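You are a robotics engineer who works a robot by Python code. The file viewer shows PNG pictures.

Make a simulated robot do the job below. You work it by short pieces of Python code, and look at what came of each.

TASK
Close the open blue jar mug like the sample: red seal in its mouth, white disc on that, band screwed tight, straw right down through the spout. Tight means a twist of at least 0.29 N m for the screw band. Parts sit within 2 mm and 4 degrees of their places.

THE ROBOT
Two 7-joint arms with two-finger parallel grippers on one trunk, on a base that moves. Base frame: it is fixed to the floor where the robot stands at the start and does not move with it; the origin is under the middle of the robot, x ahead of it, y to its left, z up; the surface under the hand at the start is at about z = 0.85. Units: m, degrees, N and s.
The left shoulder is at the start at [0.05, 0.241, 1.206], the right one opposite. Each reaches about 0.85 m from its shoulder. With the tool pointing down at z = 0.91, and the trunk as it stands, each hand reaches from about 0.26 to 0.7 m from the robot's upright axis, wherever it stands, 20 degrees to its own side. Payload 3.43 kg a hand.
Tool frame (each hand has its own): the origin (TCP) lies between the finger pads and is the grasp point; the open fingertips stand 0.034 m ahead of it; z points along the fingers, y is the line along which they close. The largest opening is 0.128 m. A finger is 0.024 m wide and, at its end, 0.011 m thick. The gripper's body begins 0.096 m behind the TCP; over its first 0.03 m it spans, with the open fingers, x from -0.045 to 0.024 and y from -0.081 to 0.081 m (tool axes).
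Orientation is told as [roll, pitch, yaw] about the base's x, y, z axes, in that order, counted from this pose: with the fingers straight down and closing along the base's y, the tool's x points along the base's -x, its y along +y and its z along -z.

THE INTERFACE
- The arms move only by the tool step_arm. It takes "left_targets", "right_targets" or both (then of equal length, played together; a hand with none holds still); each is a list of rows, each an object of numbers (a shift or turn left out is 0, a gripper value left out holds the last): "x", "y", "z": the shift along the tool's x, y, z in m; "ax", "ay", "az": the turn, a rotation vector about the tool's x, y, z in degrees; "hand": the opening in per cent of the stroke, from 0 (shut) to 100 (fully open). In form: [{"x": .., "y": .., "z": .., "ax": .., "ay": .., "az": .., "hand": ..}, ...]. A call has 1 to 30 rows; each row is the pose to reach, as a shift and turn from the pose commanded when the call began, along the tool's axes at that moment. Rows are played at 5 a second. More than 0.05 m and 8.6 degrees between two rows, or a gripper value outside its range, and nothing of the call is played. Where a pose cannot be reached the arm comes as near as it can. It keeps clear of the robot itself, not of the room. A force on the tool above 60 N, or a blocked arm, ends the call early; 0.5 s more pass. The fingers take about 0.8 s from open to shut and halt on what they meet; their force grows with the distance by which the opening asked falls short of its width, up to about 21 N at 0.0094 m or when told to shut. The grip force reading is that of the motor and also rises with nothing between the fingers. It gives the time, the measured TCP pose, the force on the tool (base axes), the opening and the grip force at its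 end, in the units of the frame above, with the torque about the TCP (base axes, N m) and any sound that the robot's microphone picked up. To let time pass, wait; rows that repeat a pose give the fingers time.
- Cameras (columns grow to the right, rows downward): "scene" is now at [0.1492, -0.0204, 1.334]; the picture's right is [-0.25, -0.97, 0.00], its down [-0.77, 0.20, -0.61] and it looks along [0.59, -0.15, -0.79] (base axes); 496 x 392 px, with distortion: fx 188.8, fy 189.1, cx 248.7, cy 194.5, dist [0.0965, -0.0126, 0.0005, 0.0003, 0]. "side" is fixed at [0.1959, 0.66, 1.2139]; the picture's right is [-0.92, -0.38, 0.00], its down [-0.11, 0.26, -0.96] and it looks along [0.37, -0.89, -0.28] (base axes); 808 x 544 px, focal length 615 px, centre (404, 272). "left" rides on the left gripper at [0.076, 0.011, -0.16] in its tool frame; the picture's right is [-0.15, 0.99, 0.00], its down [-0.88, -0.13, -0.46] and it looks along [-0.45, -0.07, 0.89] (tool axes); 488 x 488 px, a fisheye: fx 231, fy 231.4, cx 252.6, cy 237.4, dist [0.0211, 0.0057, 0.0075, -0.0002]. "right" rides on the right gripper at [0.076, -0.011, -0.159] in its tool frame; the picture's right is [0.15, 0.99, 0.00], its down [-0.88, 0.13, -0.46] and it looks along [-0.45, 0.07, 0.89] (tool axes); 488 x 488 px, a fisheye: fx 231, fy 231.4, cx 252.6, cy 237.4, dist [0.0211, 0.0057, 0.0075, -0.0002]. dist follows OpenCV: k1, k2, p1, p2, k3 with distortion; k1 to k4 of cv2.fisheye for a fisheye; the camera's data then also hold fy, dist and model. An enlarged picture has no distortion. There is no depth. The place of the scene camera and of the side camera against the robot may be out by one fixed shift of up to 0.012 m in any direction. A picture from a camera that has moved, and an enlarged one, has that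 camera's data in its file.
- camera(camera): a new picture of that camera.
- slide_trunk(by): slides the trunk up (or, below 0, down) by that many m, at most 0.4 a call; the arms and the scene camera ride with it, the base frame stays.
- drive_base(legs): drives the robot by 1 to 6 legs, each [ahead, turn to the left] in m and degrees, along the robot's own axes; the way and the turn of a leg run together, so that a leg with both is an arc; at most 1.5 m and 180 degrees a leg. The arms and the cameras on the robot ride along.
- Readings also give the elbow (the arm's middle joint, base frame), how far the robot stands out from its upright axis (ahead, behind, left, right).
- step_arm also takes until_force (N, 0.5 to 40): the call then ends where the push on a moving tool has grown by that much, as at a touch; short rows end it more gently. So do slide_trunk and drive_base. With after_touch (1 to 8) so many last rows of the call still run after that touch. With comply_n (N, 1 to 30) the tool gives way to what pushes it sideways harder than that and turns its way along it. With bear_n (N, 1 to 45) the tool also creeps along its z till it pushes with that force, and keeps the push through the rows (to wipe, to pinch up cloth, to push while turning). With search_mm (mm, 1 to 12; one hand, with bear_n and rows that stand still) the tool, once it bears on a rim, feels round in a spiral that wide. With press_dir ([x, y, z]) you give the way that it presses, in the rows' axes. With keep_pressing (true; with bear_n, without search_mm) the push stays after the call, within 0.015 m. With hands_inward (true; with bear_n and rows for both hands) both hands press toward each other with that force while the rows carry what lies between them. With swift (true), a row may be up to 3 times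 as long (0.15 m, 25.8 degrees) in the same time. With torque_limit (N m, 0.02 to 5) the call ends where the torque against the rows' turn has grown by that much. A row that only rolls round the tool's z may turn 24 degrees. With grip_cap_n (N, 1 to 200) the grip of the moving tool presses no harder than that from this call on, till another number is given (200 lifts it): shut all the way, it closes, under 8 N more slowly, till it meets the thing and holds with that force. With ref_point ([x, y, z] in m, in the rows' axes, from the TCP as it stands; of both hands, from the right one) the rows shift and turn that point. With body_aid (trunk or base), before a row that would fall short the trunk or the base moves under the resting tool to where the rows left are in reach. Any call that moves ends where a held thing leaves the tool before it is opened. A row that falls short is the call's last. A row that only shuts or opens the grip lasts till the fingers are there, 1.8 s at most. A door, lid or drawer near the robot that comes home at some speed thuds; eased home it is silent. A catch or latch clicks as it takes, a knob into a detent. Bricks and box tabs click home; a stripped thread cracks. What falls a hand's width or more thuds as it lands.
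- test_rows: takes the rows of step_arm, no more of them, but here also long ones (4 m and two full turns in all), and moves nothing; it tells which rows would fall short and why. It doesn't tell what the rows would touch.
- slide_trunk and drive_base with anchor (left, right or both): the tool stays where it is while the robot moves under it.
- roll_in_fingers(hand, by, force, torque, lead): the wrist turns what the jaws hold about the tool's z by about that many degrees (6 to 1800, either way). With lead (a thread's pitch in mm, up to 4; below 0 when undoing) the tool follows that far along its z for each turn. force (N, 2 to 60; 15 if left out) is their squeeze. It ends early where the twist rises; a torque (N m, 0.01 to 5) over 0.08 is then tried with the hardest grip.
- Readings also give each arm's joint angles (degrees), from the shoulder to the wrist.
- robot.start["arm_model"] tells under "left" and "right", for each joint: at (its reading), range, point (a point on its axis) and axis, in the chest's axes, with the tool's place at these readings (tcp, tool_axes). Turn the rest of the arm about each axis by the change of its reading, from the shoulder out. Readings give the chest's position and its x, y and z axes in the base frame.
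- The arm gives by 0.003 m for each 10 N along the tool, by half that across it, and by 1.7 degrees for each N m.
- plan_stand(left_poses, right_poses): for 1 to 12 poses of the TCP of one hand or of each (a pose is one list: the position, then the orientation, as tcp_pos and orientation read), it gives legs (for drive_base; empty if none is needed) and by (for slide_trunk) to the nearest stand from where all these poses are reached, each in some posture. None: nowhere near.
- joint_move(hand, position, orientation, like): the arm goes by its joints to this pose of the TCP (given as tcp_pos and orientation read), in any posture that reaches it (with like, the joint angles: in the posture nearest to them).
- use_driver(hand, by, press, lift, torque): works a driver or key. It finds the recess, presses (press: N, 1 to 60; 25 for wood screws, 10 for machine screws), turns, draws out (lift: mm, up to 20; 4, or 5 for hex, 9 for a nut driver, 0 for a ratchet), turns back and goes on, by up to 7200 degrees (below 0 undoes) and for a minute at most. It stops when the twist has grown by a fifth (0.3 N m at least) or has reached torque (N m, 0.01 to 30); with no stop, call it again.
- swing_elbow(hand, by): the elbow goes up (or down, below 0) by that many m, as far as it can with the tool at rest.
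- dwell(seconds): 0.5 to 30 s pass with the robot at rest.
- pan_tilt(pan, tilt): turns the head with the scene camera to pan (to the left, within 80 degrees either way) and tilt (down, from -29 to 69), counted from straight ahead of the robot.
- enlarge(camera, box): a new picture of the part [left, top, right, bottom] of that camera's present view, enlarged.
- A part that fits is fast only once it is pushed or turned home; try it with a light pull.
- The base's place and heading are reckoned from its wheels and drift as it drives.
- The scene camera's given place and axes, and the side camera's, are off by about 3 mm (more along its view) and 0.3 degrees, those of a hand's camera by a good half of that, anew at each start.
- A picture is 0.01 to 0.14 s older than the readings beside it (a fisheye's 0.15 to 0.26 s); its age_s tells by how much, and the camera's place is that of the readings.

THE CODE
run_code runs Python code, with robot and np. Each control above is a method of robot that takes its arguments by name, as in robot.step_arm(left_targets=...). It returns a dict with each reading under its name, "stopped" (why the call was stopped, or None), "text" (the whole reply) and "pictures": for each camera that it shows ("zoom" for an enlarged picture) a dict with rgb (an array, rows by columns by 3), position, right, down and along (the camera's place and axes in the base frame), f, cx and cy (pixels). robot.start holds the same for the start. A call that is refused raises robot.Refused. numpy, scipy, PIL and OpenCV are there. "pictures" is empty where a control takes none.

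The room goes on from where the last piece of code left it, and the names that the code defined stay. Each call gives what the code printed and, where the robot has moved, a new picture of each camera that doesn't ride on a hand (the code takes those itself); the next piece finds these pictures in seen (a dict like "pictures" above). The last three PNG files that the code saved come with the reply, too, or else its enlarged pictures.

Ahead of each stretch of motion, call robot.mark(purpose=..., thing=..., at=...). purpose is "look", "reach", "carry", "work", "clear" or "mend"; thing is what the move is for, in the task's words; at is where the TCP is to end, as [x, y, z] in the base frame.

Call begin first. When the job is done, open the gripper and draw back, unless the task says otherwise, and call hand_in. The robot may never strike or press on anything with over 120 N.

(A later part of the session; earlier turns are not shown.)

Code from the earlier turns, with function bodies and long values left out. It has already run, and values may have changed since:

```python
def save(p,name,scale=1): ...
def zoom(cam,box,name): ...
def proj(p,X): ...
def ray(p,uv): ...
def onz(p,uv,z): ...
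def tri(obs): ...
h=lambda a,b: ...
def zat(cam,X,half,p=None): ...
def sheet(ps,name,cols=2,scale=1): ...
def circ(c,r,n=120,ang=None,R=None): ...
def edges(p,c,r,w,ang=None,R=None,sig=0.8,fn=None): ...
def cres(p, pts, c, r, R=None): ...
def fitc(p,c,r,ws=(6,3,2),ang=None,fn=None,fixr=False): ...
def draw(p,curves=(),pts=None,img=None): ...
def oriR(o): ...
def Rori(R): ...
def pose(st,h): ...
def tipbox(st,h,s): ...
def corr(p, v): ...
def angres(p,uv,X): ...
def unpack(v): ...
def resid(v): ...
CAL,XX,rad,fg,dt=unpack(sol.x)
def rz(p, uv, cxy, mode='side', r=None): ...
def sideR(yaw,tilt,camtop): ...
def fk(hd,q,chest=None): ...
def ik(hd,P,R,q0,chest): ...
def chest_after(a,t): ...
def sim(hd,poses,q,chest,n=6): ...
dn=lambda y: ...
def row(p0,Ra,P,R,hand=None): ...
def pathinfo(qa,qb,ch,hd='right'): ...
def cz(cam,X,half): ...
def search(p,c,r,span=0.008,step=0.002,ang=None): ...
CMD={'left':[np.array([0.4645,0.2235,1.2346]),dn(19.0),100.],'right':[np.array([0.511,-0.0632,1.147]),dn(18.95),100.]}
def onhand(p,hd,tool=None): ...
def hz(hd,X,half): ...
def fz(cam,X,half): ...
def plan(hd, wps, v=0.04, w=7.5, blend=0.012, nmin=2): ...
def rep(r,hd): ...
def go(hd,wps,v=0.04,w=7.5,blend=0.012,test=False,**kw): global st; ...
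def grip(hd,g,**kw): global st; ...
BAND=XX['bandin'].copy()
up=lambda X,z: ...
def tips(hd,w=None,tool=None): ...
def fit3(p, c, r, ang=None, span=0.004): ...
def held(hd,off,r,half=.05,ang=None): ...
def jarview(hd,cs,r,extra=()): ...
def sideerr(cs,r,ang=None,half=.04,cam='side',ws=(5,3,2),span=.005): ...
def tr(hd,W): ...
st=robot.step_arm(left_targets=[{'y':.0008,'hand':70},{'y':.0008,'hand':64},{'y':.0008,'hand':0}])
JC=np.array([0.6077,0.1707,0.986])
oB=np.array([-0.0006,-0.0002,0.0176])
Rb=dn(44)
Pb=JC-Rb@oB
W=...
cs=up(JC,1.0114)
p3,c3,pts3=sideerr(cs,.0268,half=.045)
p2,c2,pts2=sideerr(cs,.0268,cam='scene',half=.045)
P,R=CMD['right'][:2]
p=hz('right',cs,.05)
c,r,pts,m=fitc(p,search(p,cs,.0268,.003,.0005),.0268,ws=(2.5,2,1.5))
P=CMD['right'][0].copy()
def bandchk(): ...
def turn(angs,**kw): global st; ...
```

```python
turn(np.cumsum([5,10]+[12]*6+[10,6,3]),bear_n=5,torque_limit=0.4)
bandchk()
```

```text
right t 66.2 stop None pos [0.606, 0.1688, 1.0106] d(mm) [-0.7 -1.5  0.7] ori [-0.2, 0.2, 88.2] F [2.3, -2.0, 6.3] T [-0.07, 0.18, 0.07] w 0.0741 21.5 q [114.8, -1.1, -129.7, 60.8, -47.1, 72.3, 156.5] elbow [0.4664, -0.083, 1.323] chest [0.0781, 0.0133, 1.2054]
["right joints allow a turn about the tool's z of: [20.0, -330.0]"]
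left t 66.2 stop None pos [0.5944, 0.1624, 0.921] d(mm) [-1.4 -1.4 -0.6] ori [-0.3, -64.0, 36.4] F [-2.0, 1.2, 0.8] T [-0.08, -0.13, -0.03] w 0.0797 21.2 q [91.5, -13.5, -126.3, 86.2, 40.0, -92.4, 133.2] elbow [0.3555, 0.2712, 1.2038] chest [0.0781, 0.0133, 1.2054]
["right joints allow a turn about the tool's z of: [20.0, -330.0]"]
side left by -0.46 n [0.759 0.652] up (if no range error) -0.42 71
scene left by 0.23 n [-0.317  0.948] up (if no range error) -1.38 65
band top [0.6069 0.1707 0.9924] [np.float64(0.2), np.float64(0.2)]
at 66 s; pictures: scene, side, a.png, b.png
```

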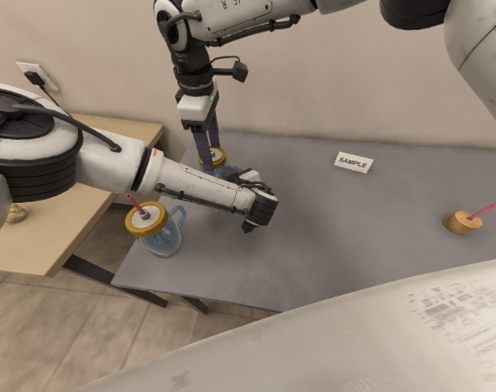

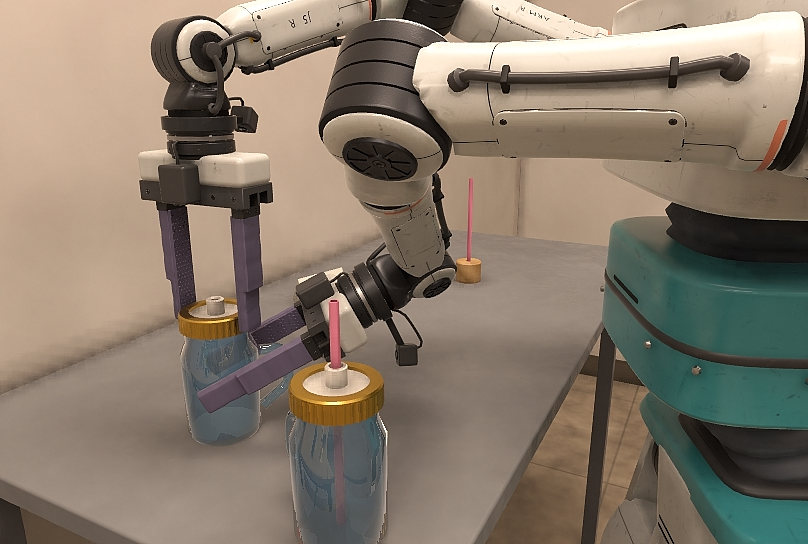

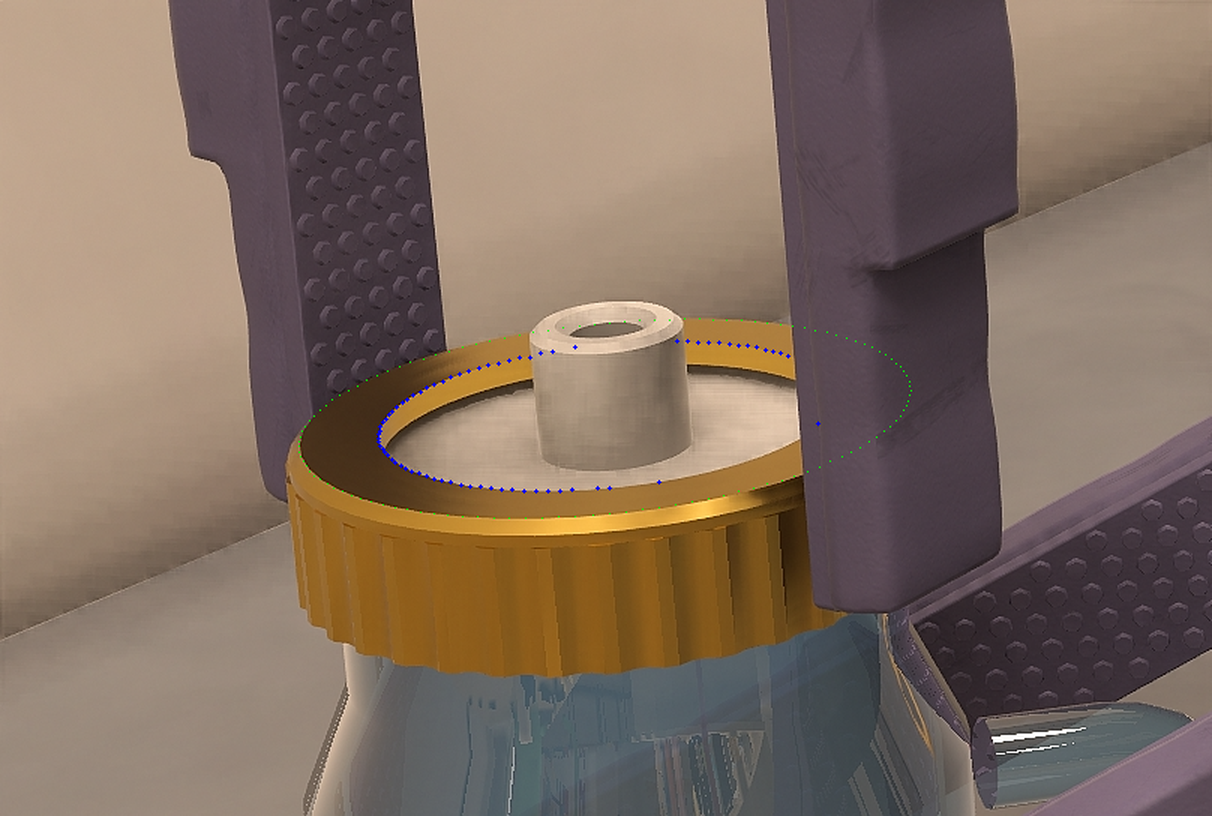

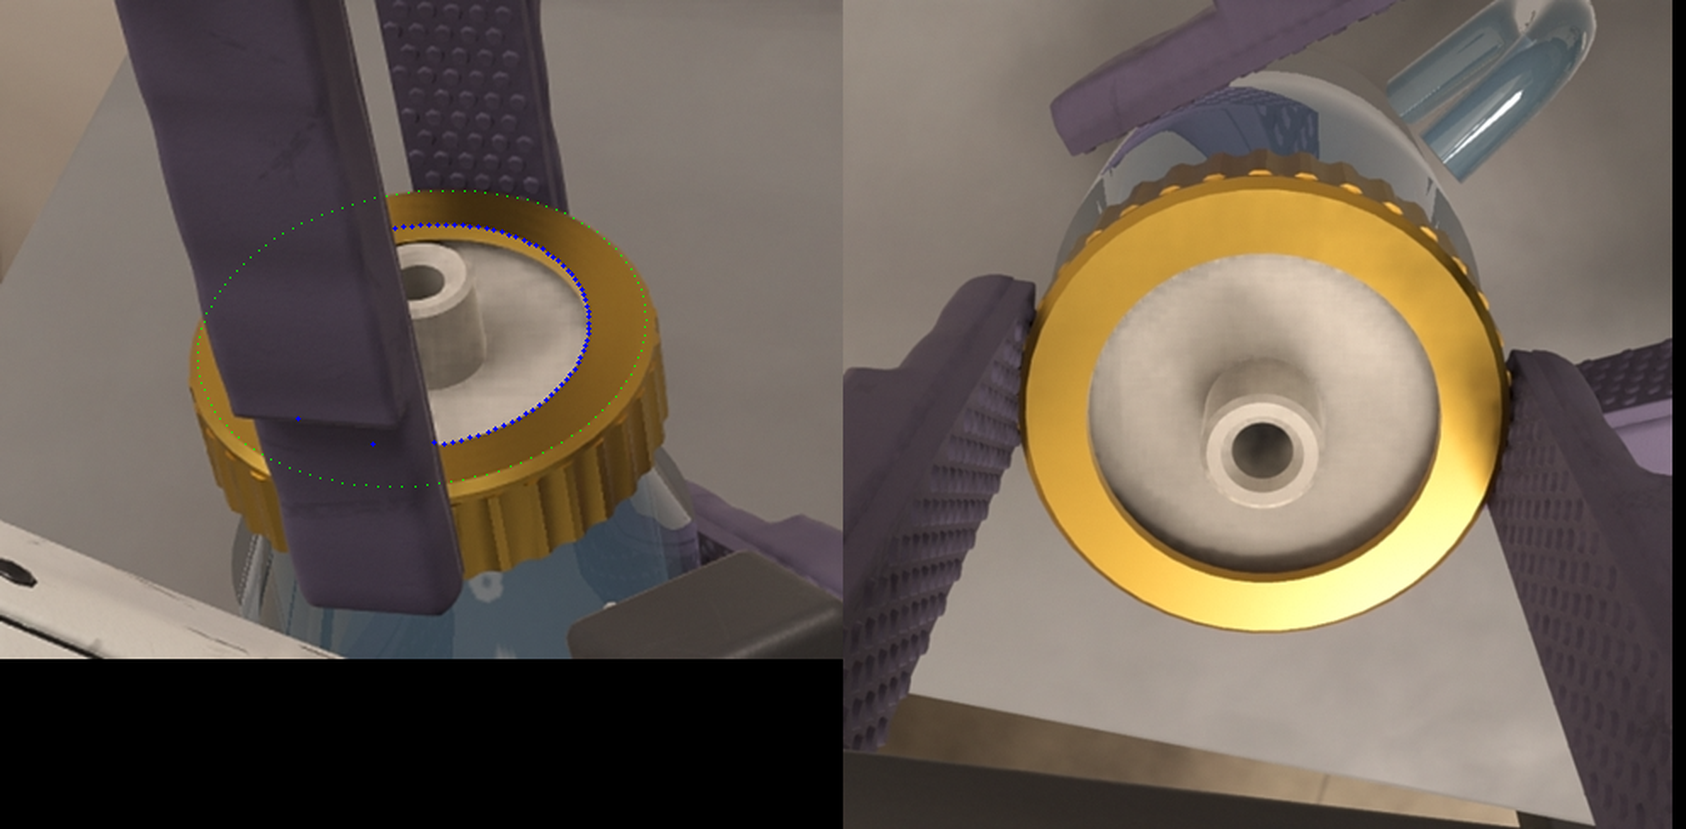

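```python
grip('right',68)
st=robot.step_arm(right_targets=[{'az':-float(a),'z':-0.001} for a in np.cumsum([8,16,22,22,22,22,22,14,6])]);rep(st,'right')
grip('right',0)
turn(np.cumsum([3,5]+[5.5]*27),bear_n=5,torque_limit=0.4)
bandchk()
```

```text
right t 67.1 stop None pos [0.6059, 0.1687, 1.0105] d(mm) [-0.8 -1.6  0.6] ori [-0.1, 0.1, 88.2] F [0.0, 1.4, 0.0] T [0.0, -0.01, -0.03] w 0.0874 0.0 q [114.8, -1.0, -129.7, 60.9, -47.0, 72.2, 156.5] elbow [0.4687, -0.0863, 1.3265] chest [0.0784, 0.0136, 1.2054]
["right joints allow a turn about the tool's z of: [20.0, -330.0]"]
right t 69.3 stop None pos [0.6038, 0.17, 1.0082] d(mm) [-2.9 -0.3 -1.7] ori [0.1, 0.0, -118.1] F [0.0, -0.6, 0.4] T [0.04, 0.0, -0.02] w 0.0874 0.0 q [105.9, 4.3, -111.3, 61.2, -66.3, 80.9, 8.9] elbow [0.487, -0.1058, 1.2824] chest [0.0784, 0.0136, 1.2048]
["right joints allow a turn about the tool's z of: [170.0, -180.0]"]
right t 70.5 stop None pos [0.6053, 0.1704, 1.009] d(mm) [-1.4  0.1 -0.9] ori [0.4, 0.2, -117.9] F [2.3, -0.9, -0.6] T [0.02, -0.03, 0.05] w 0.074 21.6 q [106.1, 4.4, -111.4, 61.5, -66.5, 80.8, 9.2] elbow [0.4855, -0.1037, 1.2853] chest [0.0784, 0.0136, 1.2048]
["right joints allow a turn about the tool's z of: [170.0, -180.0]"]
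right t 76.5 stop stopped in row 28 (right hand): the torque grew by the amount asked; the commanded pose is now the measured one pos [0.6046, 0.1719, 1.0071] d(mm) [-2.1  1.6  0.7] ori [-0.5, -0.1, 101.2] F [1.6, -0.2, -0.1] T [-0.02, 0.02, -0.26] w 0.0739 20.6 q [112.4, 0.9, -124.5, 61.4, -52.9, 73.8, 145.9] elbow [0.4756, -0.0907, 1.3136] chest [0.0786, 0.0136, 1.2047]
["right joints allow a turn about the tool's z of: [30.0, -320.0]", 'stopped in row 28 (right hand): the torque grew by the amount asked; the commanded pose is now the measured one']
left t 76.5 stop stopped in row 28 (right hand): the torque grew by the amount asked; the commanded pose is now the measured one pos [0.5949, 0.1626, 0.9237] d(mm) [-0.9 -1.2  2.1] ori [-0.2, -64.2, 36.0] F [-1.7, 1.2, -0.2] T [-0.05, -0.05, 0.22] w 0.0797 20.8 q [91.7, -13.5, -126.4, 86.6, 39.8, -92.6, 133.2] elbow [0.3554, 0.2706, 1.2025] chest [0.0786, 0.0136, 1.2047]
["right joints allow a turn about the tool's z of: [30.0, -320.0]", 'stopped in row 28 (right hand): the torque grew by the amount asked; the commanded pose is now the measured one']
side left by -1.55 n [0.759 0.652] up (if no range error) 1.47 74
scene left by -0.39 n [-0.317  0.948] up (if no range error) 0.89 46
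band top [0.6065 0.1699 0.991 ] [np.float64(0.3), np.float64(0.3)]
at 77 s; pictures: scene, side, a.png, b.png
```

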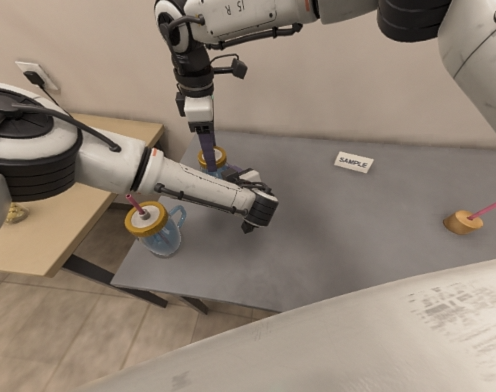

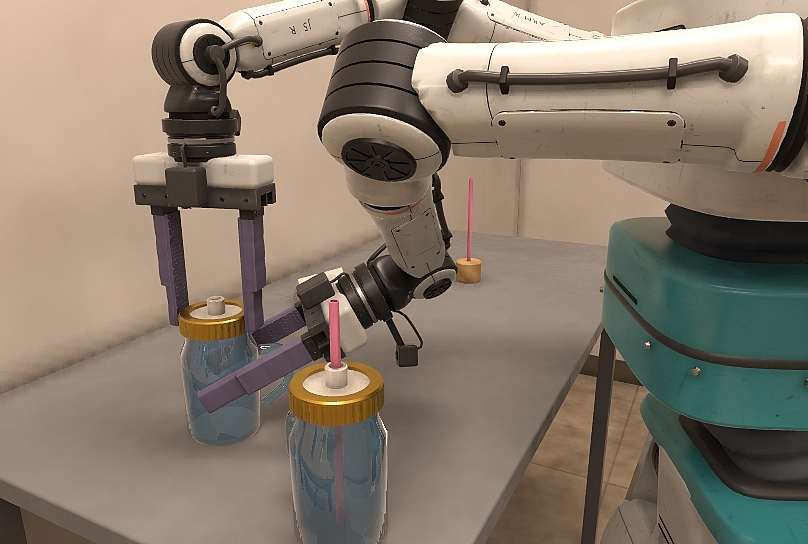

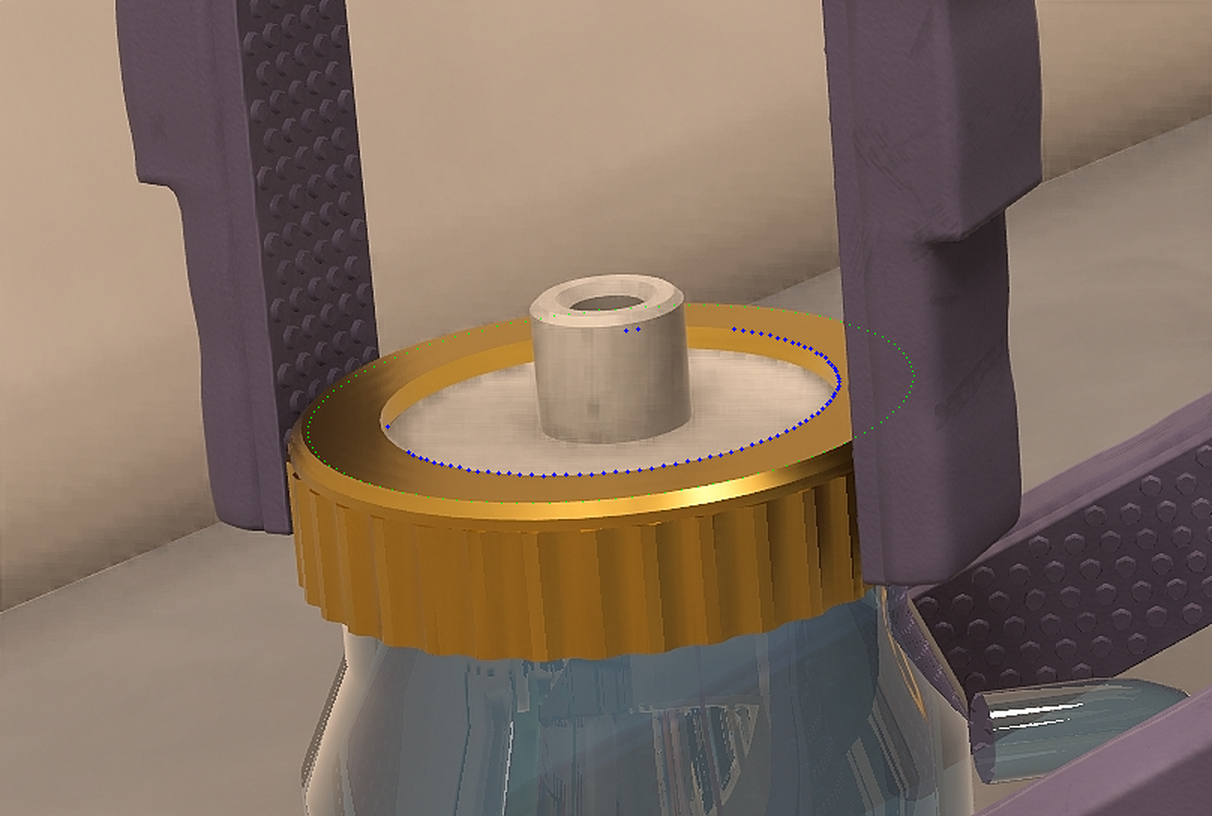

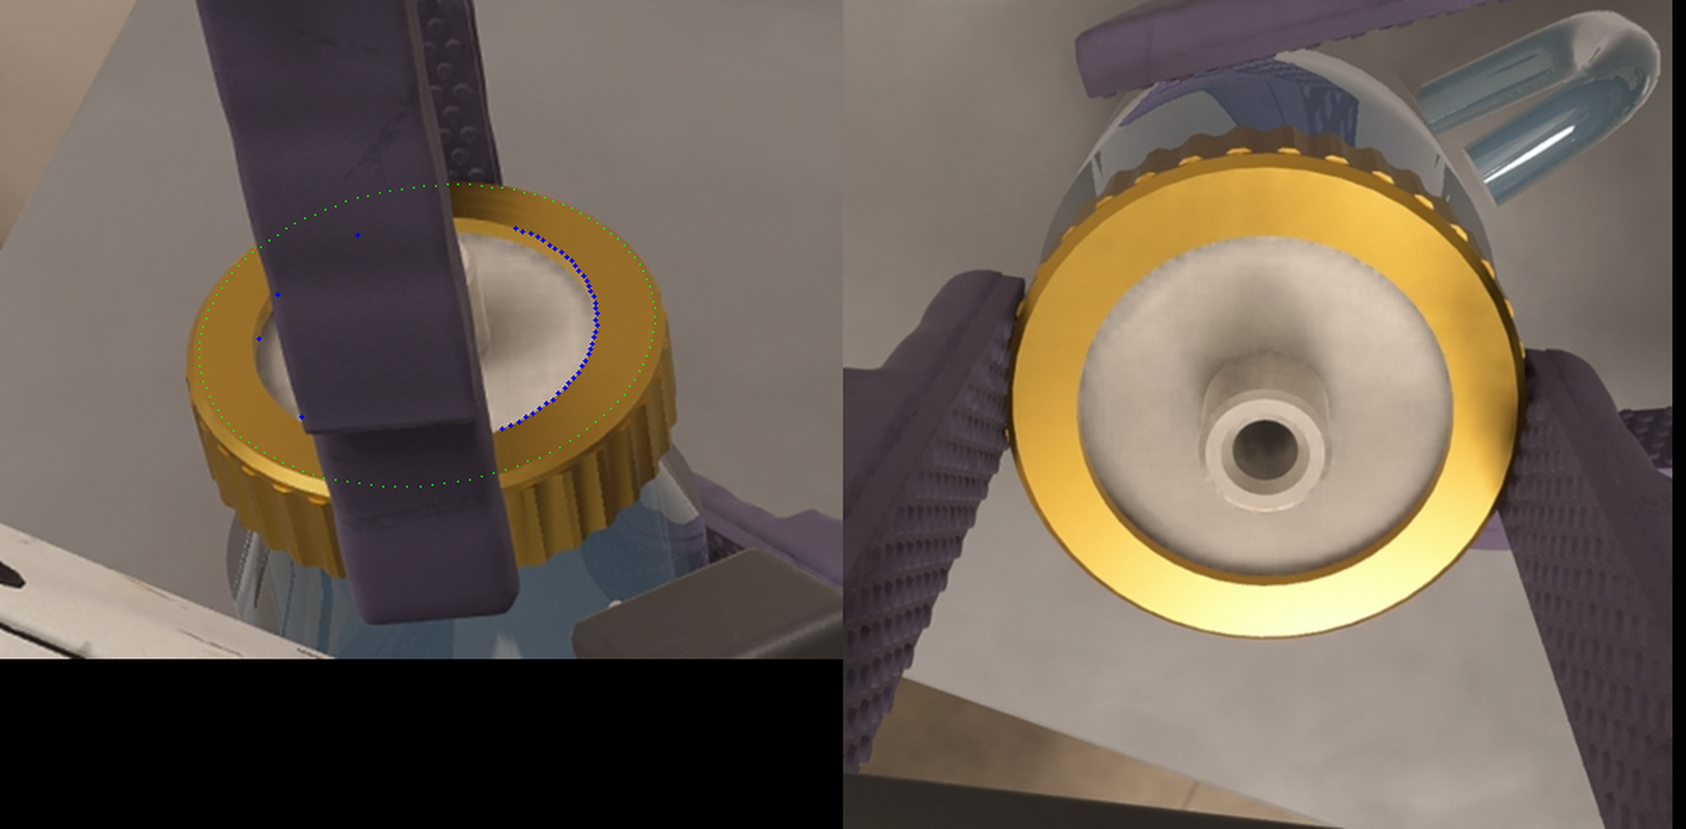

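```python
hp0=fz('side',[.57,.125,.92],.04)
turn([1,2,3,4])
hp1=hz('right',up(JC,.99),.06);sheet([hp1],'a.png',1,1.5)
```

```text
right t 77.8 stop None pos [0.6047, 0.1719, 1.007] d(mm) [-2.   1.6  0.7] ori [-0.3, 0.3, 99.0] F [1.0, -3.7, 0.4] T [-0.04, -0.03, 0.79] w 0.0739 20.8 q [112.3, 0.3, -124.8, 60.6, -52.6, 74.4, 147.7] elbow [0.473, -0.0871, 1.3127] chest [0.0784, 0.0134, 1.2048]
["right joints allow a turn about the tool's z of: [30.0, -320.0]"]
left t 77.8 stop None pos [0.5947, 0.1623, 0.9238] d(mm) [-1.1 -1.5  2.2] ori [-0.8, -63.9, 34.9] F [-1.3, 3.0, 0.1] T [-0.3, 0.05, -0.67] w 0.0797 21.2 q [92.2, -12.6, -126.7, 88.3, 38.8, -91.5, 133.5] elbow [0.3581, 0.2779, 1.2052] chest [0.0784, 0.0134, 1.2048]
["right joints allow a turn about the tool's z of: [30.0, -320.0]"]
at 78 s; pictures: scene, side, a.png
```

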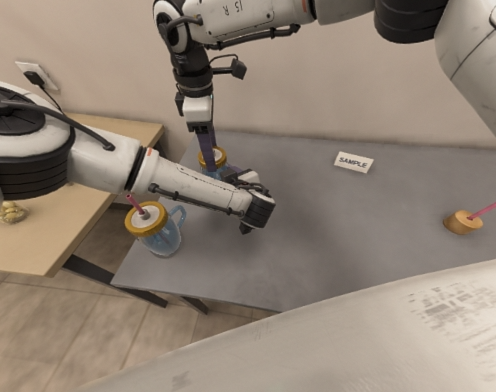

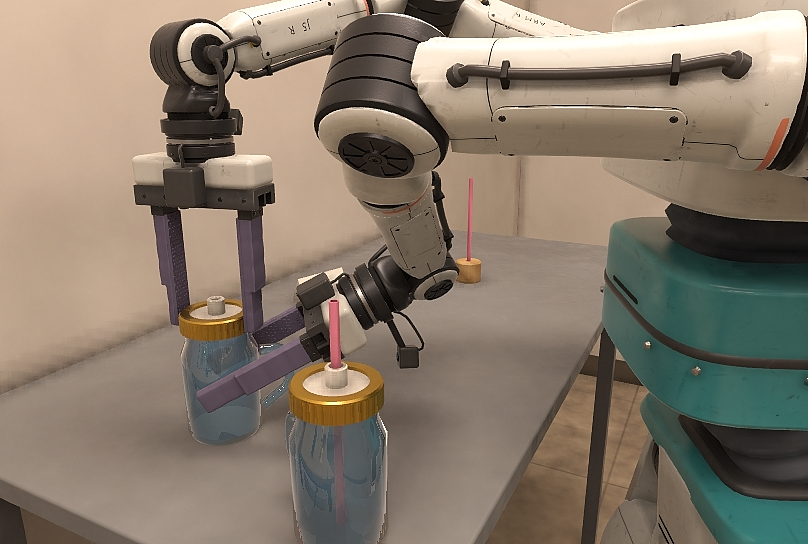

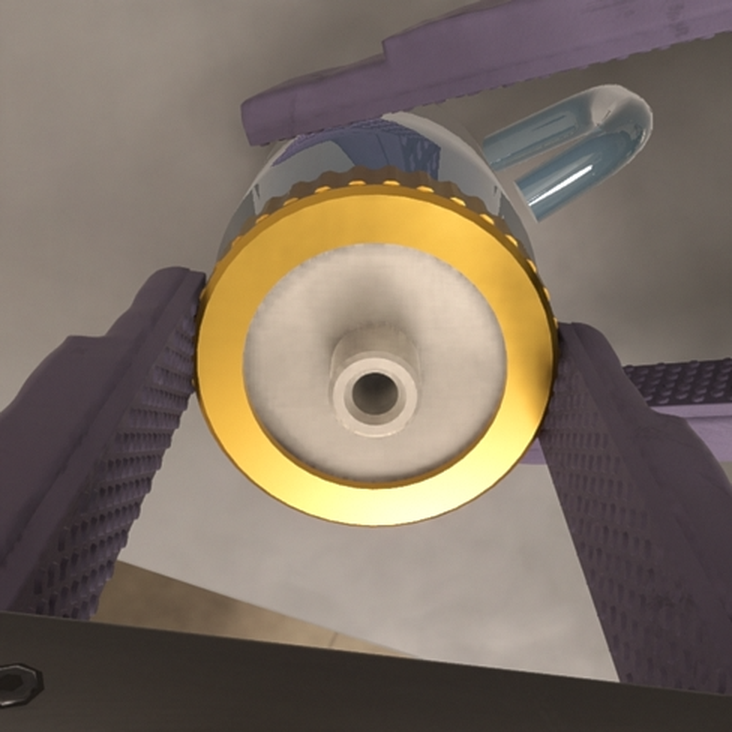

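```python
robot.mark(purpose='clear',thing='screw band',at=up(JC,1.07).tolist())
grip('right',70);rep(st,'left')
CMD['right'][0]=np.array(st['right_tcp_pos'])+[0.0015,0,0];CMD['right'][1]=oriR(st['right_orientation'])
STR=XX['stop'].copy()
for ys in (100,120,150):
    W=[(up(JC,1.07),None),([.65,.03,1.11],None),([.6,-.3,1.12],dn(ys)),(up(STR,1.11),None),(up(STR,1.045),None)]
    B=[(up(STR,1.10),None),([.6,-.3,1.19],None),([.65,0,1.225],None),(up(JC,1.22),dn(ys)),(up(JC,1.05),None)]
    tr('right',W);tr('right',W+B)
```

```text
right t 79.0 stop None pos [0.6046, 0.172, 1.007] d(mm) [-2.1  1.7  0.7] ori [-0.2, 0.2, 99.3] F [0.1, -0.2, 0.2] T [-0.01, -0.02, 0.01] w 0.0894 0.1 q [112.4, 0.5, -124.7, 60.8, -52.7, 74.2, 147.6] elbow [0.4748, -0.09, 1.3131] chest [0.0784, 0.0137, 1.2048]
["right joints allow a turn about the tool's z of: [30.0, -320.0]"]
left t 79.0 stop None pos [0.5949, 0.1624, 0.9237] d(mm) [-0.9 -1.4  2.1] ori [0.2, -64.1, 35.2] F [-1.3, 1.1, 0.3] T [-0.05, 0.08, 0.03] w 0.0797 21.1 q [91.8, -13.3, -126.5, 86.9, 39.6, -92.3, 133.0] elbow [0.3556, 0.2709, 1.2004] chest [0.0784, 0.0137, 1.2048]
["right joints allow a turn about the tool's z of: [30.0, -320.0]"]
right hand would fall short: row 4, 5 (row 4: joint 1, 6 at its end (1 is at the shoulder); short by 0.133 m and 0.0 degrees; another posture of the arm reaches the last pose; with body_aid the robot looks for a place from which the rows are in reach)
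right hand would fall short: row 4, 5, 6, 7 (row 4: joint 1, 6 at its end (1 is at the shoulder); short by 0.133 m and 0.0 degrees; another posture of the arm reaches the last pose; with body_aid the robot looks for a place from which the rows are in reach)
right hand would fall short: row 4, 5 (row 4: joint 1, 6 at its end (1 is at the shoulder); short by 0.133 m and 0.0 degrees; another posture of the arm reaches the last pose; with body_aid the robot looks for a place from which the rows are in reach)
right hand would fall short: row 4, 5, 6, 7 (row 4: joint 1, 6 at its end (1 is at the shoulder); short by 0.133 m and 0.0 degrees; another posture of the arm reaches the last pose; with body_aid the robot looks for a place from which the rows are in reach)
right hand would fall short: row 4, 5 (row 4: joint 1, 6 at its end (1 is at the shoulder); short by 0.133 m and 0.0 degrees; another posture of the arm reaches the last pose; with body_aid the robot looks for a place from which the rows are in reach)
right hand would fall short: row 4, 5, 6, 7 (row 4: joint 1, 6 at its end (1 is at the shoulder); short by 0.133 m and 0.0 degrees; another posture of the arm reaches the last pose; with body_aid the robot looks for a place from which the rows are in reach)
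at 79 s; pictures: scene, side
```

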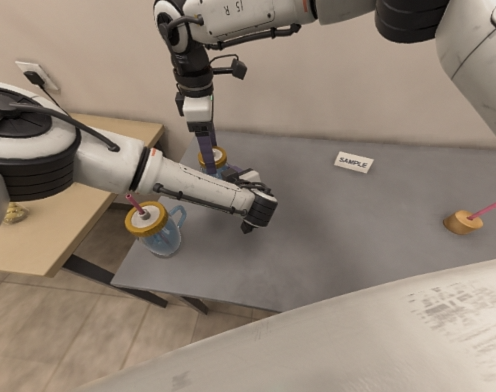

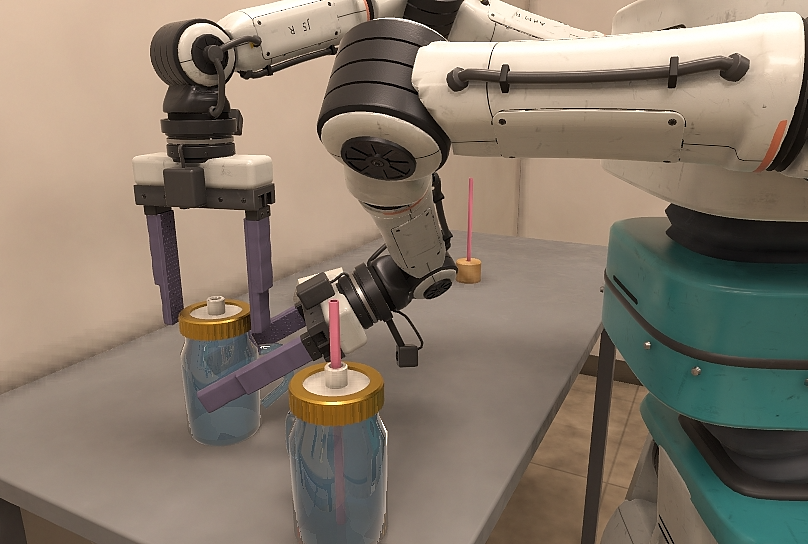

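```python
def gp(X,z,R,d=0.015): return up(X,z)-d*R[:,2]
for tl in (55,40,25):
  for ys in (-30,-5,15):
    Rs=sideR(ys,tl,1);Rk=sideR(60,tl,1);u=np.array([np.cos(np.radians(ys)),np.sin(np.radians(ys)),0])
    G=gp(STR,1.033,Rs)
    W=[(up(JC,1.07),None),([.66,.03,1.11],sideR(-50,75,1)),([.62,-.25,1.12],Rs),(G-.02*u+[0,0,.06],None),(G,None)]
    B=[(G+[0,0,.055],None),([.64,-.25,1.19],sideR(20,tl,1)),(gp(JC,1.205,Rk),Rk),(gp(JC,1.036,Rk),None)]
    print(tl,ys,end=' ');tr('right',W+B)
```

```text
55 -30 every row is in reach
55 -5 every row is in reach
55 15 every row is in reach
40 -30 right hand would fall short: row 4, 5, 6, 7 (row 4: joint 4 at its end (1 is at the shoulder); short by 0.183 m and 0.0 degrees; another posture of the arm reaches the last pose; with body_aid the robot looks for a place from which the rows are in reach)
40 -5 right hand would fall short: row 4, 5, 6 (row 4: joint 4 at its end (1 is at the shoulder); short by 0.227 m and 0.0 degrees; another posture of the arm reaches the last pose; with body_aid the robot looks for a place from which the rows are in reach)
40 15 right hand would fall short: row 5 (row 5: joint 1, 2, 6 at its end (1 is at the shoulder); short by 0.022 m and 0.0 degrees; another posture of the arm reaches the last pose; with body_aid the robot looks for a place from which the rows are in reach)
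25 -30 right hand would fall short: row 4, 5, 6, 7, 8, 9 (row 4: joint 4 at its end (1 is at the shoulder); short by 0.242 m and 0.0 degrees; another posture of the arm reaches the last pose; with body_aid the robot looks for a place from which the rows are in reach)
25 -5 right hand would fall short: row 3, 4, 5, 6, 7 (row 3: joint 4 at its end (1 is at the shoulder); short by 0.051 m and 12.0 degrees; another posture of the arm reaches the last pose; with body_aid the robot looks for a place from which the rows are in reach)
25 15 right hand would fall short: row 3, 4, 5, 6, 7 (row 3: joint 4 at its end (1 is at the shoulder); short by 0.061 m and 17.0 degrees; another posture of the arm reaches the last pose; with body_aid the robot looks for a place from which the rows are in reach)
at 79 s; pictures: scene, side
```

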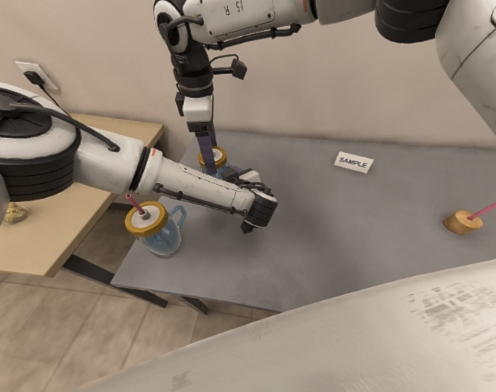

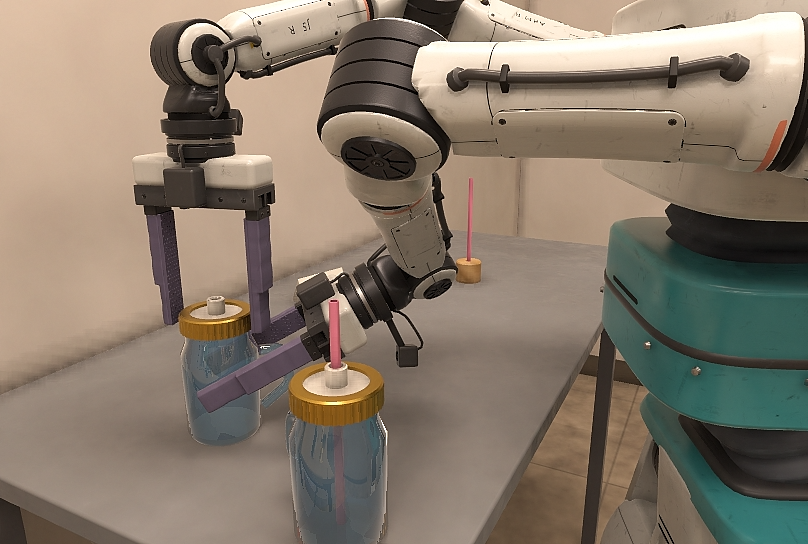

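```python
tl=57;Rs=sideR(0,tl,1);Rk=sideR(55,tl,1);G=gp(STR,1.034,Rs)
W=[(up(JC,1.075),None,None),([.66,.03,1.11],sideR(-50,77,1),50),([.61,-.27,1.125],sideR(-5,tl+3,1),32),(G-.075*Rs[:,2],Rs,None),(G-.012*Rs[:,2],None,None)]
B=[(G,None),(G+[0,0,.055],None),([.64,-.25,1.19],sideR(20,tl,1)),(gp(JC,1.205,Rk),Rk),(gp(JC,1.036,Rk),None)]
tr('right',[(a,b) for a,b,c in W]+B)
rows,_=plan('right',W,.038,7.5,.014);t=robot.test_rows(right_targets=rows)['text'];print(len(rows),t)
if t.startswith('every'):
    robot.mark(purpose='reach',thing='straw',at=G.tolist())
    go('right',W,v=.038,blend=.014)
    sl=lambda a,b:np.linspace(a,b,80)
    ax_=sl(STR,[.5227,-.4782,.8905])
    p=hz('right',STR-[0,0,.02],.04);p2=fz('scene',STR-[0,0,.02],.06);p3=fz('side',STR,.05)
    sheet([draw(p,[tips('right'),ax_]),draw(p2,[tips('right'),ax_])],'a.png',2,1.6);sheet([draw(p3,[tips('right'),ax_])],'b.png',1,1.3)
```

```text
every row is in reach
25 every row is in reach
right t 84.3 stop None pos [0.4871, -0.479, 1.0531] d(mm) [-21.2   0.3  -3.5] ori [-0.3, 32.9, 178.0] F [0.2, 0.2, -0.1] T [0.01, 0.0, -0.01] w 0.042 0.1 q [123.5, 137.3, -88.6, 124.0, -100.3, 90.8, 4.0] elbow [0.1053, -0.4675, 1.0854] chest [0.0787, 0.0137, 1.2044]
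["right joints allow a turn about the tool's z of: [170.0, -170.0]"]
at 84 s; pictures: scene, side, a.png, b.png
```

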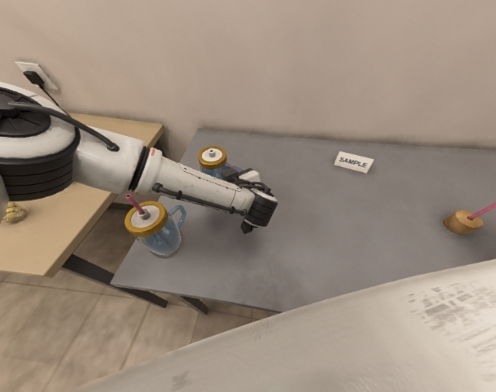

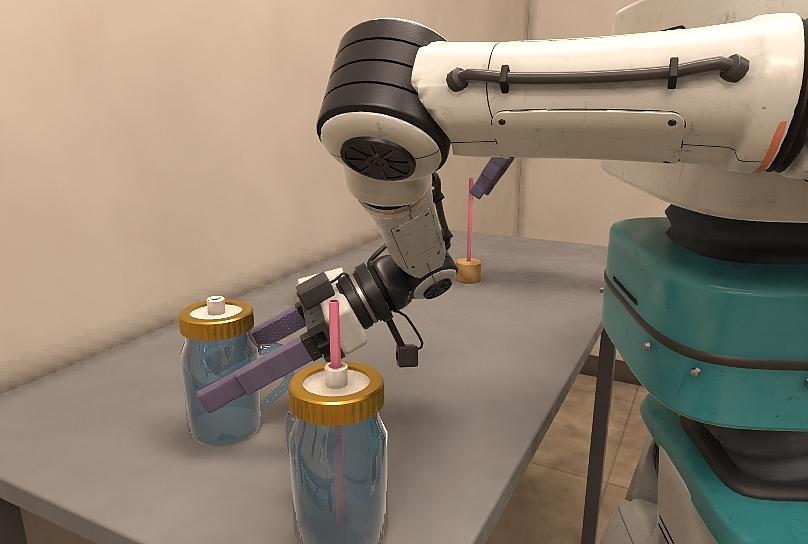

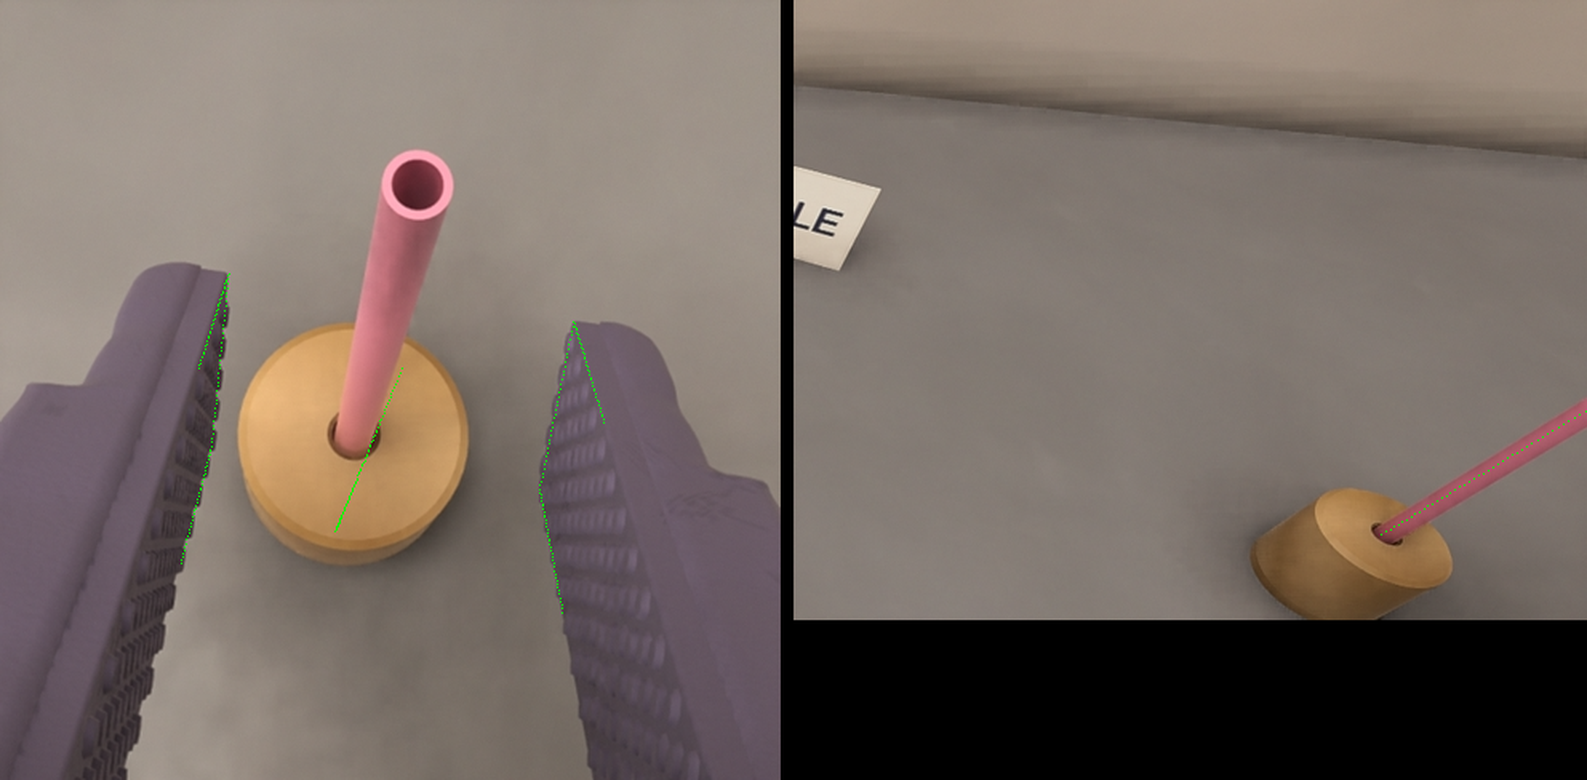

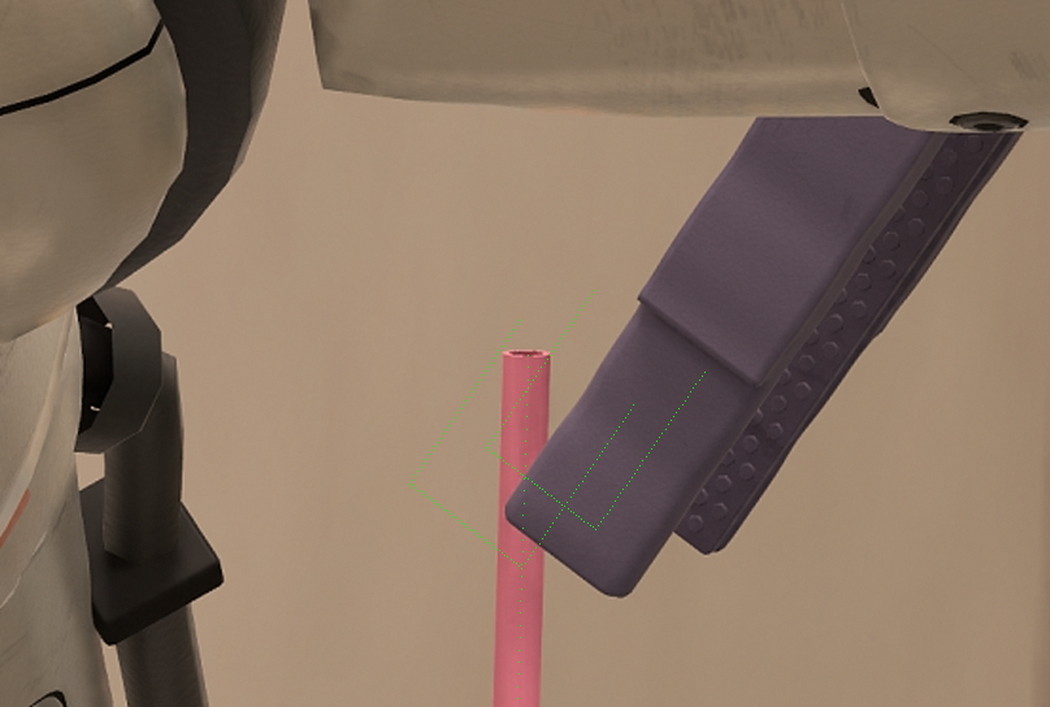

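```python
CMD['right'][0],CMD['right'][1]=pose(st,'right')
q=onhand(p,'right')
a=onz(q,(417/1.6,185/1.6),STR[2])[0];b=onz(q,(355/1.6,438/1.6),.8905)[0]
print(a-STR,b-[.5227,-.4782,.8905])
CMD['right'][0]=CMD['right'][0]-(a-STR)
Rs=sideR(-2,tl,1);Sg=STR+[0,0.0001,0];G=gp(Sg,1.034,Rs)
go('right',[(G,Rs,20)],v=.012)
p=hz('right',STR-[0,0,.02],.035);p3=fz('side',STR-[0,0,.02],.04)
c,r,pts,m=fitc(p,search(p,STR,.004,.004,.0004),.004,ws=(4,2,2));print(c-STR,r,len(pts))
sheet([draw(p,[tips('right'),ax_],pts),draw(p3,[tips('right'),ax_])],'a.png',2,1.2)
```

```text
[-0.0011  0.0002  0.    ] [-0.0016 -0.0017  0.    ]
right t 86.0 stop None pos [0.5132, -0.4784, 1.0483] d(mm) [-1.6  0.5  1.7] ori [0.3, 32.9, 178.5] F [0.7, -0.1, 0.3] T [0.02, 0.01, 0.02] w 0.0245 0.0 q [122.8, 133.2, -92.2, 121.5, -102.5, 87.4, 6.1] elbow [0.1247, -0.4799, 1.1008] chest [0.0787, 0.0137, 1.2044]
["right joints allow a turn about the tool's z of: [170.0, -180.0]"]
[-0.0009 -0.0005  0.    ] 0.003998559219478346 120
at 86 s; pictures: scene, side, a.png
```

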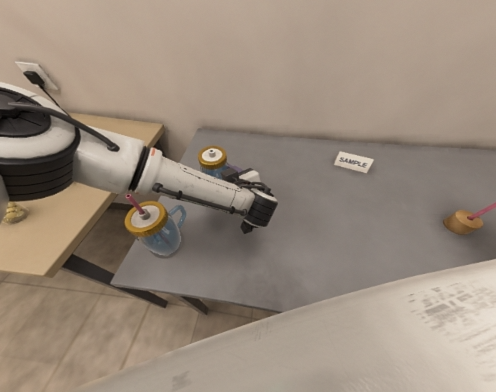

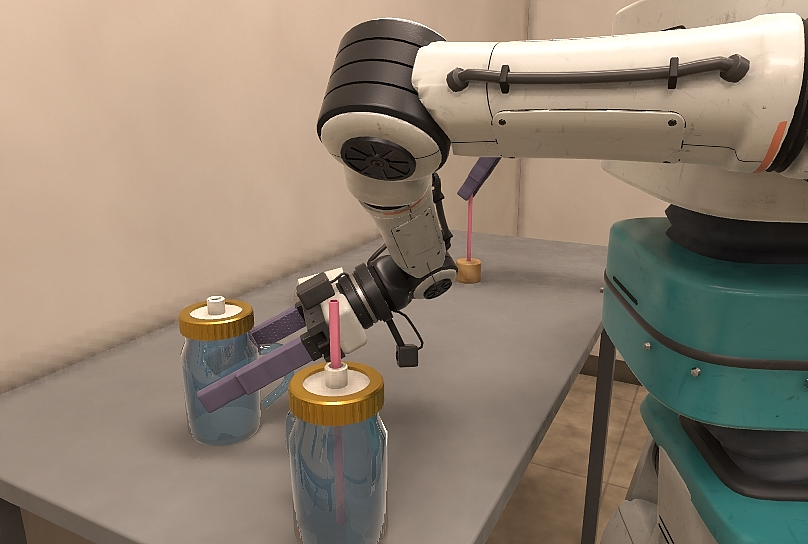

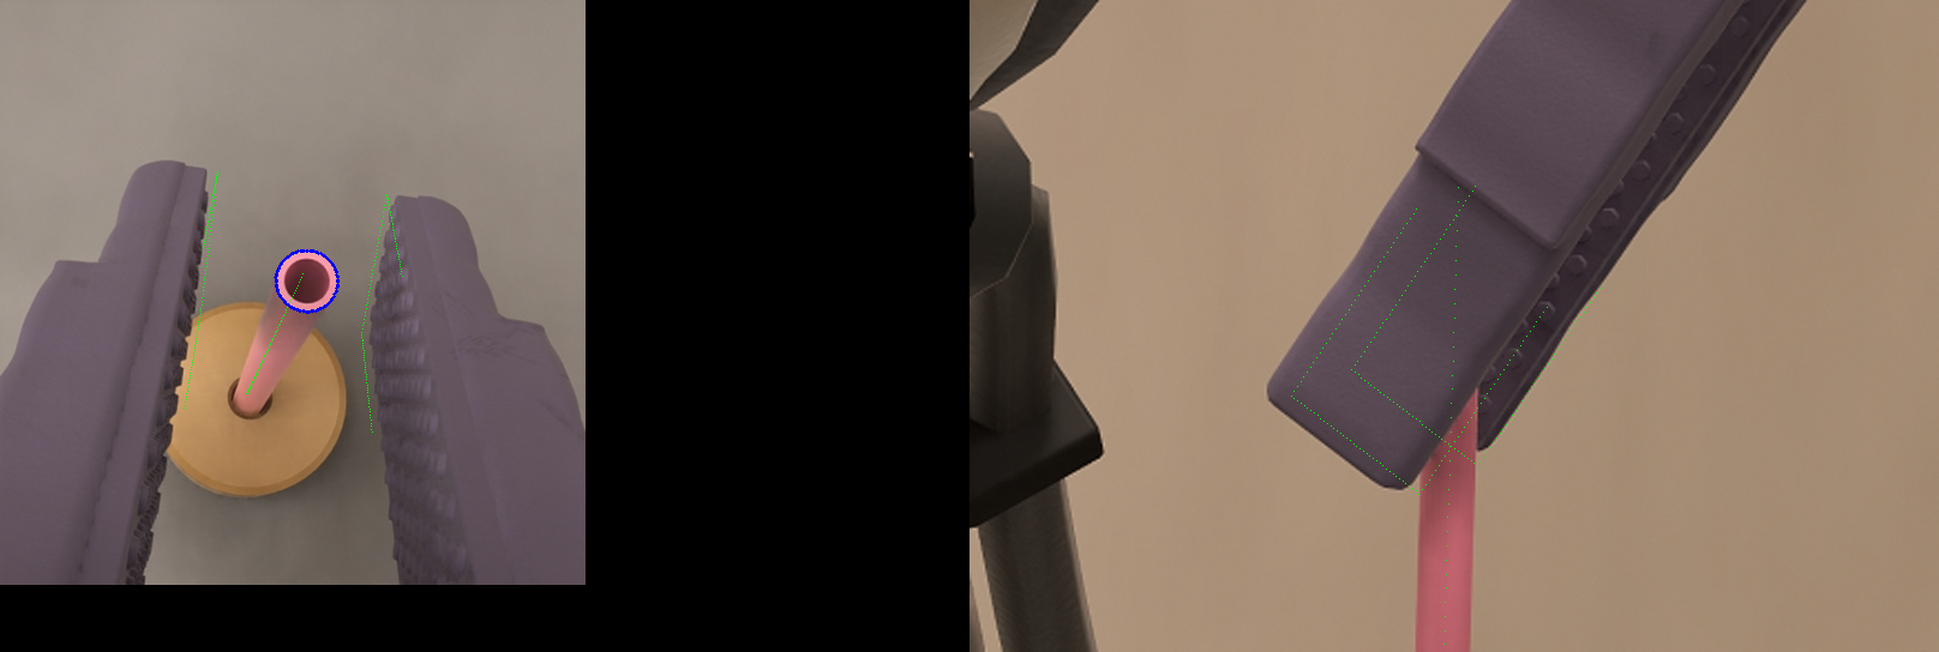

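```python
grip('right',0)
CMD['right'][1]=sideR(-1.8,tl+.1,1);CMD['right'][0]=CMD['right'][0]+[0.0004,0.0004,0.0005]
cs=np.array([.607,.170,1.004])
p3,c3,pts3=sideerr(up(cs,.991),.0268,half=.04);p2,c2,pts2=sideerr(up(cs,.991),.0268,cam='scene',half=.04)
BT,res=tri([(p3,proj(p3,c3)[0]),(p2,proj(p2,c2)[0])]);print('band',BT,res)
p3,c3,pts3=sideerr(up(cs,1.0027),.0045,half=.015,span=.003,ws=(4,3,2));p2,c2,pts2=sideerr(up(cs,1.0027),.0045,cam='scene',half=.015,span=.003,ws=(4,3,2))
SP,res=tri([(p3,proj(p3,c3)[0]),(p2,proj(p2,c2)[0])]);print('spout',SP,res)
p=hz('right',STR-[0,0,.02],.035)
sheet([draw(p3,[],pts3),draw(p2,[],pts2),draw(p,[ax_])],'a.png',3)
G=CMD['right'][0];Rm=sideR(22,tl,1);Rn=sideR(48,tl,1)
W=[(G+[0,0,.075],None,None),(gp([.66,-.25],1.19,Rm),Rm,None),(gp([.66,.06],1.215,Rn),Rn,None),(gp(SP,1.208,Rk),Rk,None),(gp(SP,1.194,Rk),None,None)]
go('right',W,v=.035,test=True);tr('right',[(a,b) for a,b,c in W]+[(gp(SP,1.036,Rk),None)])
```

```text
right t 86.6 stop None pos [0.5132, -0.4784, 1.0482] d(mm) [-1.6  0.5  1.6] ori [0.3, 32.9, 178.5] F [0.0, -1.0, -1.0] T [0.01, -0.01, 0.03] w 0.0064 21.5 q [122.8, 133.2, -92.2, 121.5, -102.5, 87.4, 6.1] elbow [0.1247, -0.4799, 1.1008] chest [0.0786, 0.0137, 1.2044]
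["right joints allow a turn about the tool's z of: [170.0, -180.0]"]
side left by -0.34 n [0.76 0.65] up (if no range error) -0.1 78
scene left by 0.03 n [-0.316  0.949] up (if no range error) 0.36 61
band [0.6067 0.17   0.9912] [np.float64(0.3), np.float64(0.3)]
side left by -0.66 n [0.76 0.65] up (if no range error) -0.05 62
scene left by -0.66 n [-0.316  0.949] up (if no range error) 0.31 104
spout [0.6069 0.1693 1.0028] [np.float64(0.4), np.float64(0.4)]
25 every row is in reach
every row is in reach
at 87 s; pictures: scene, side
```

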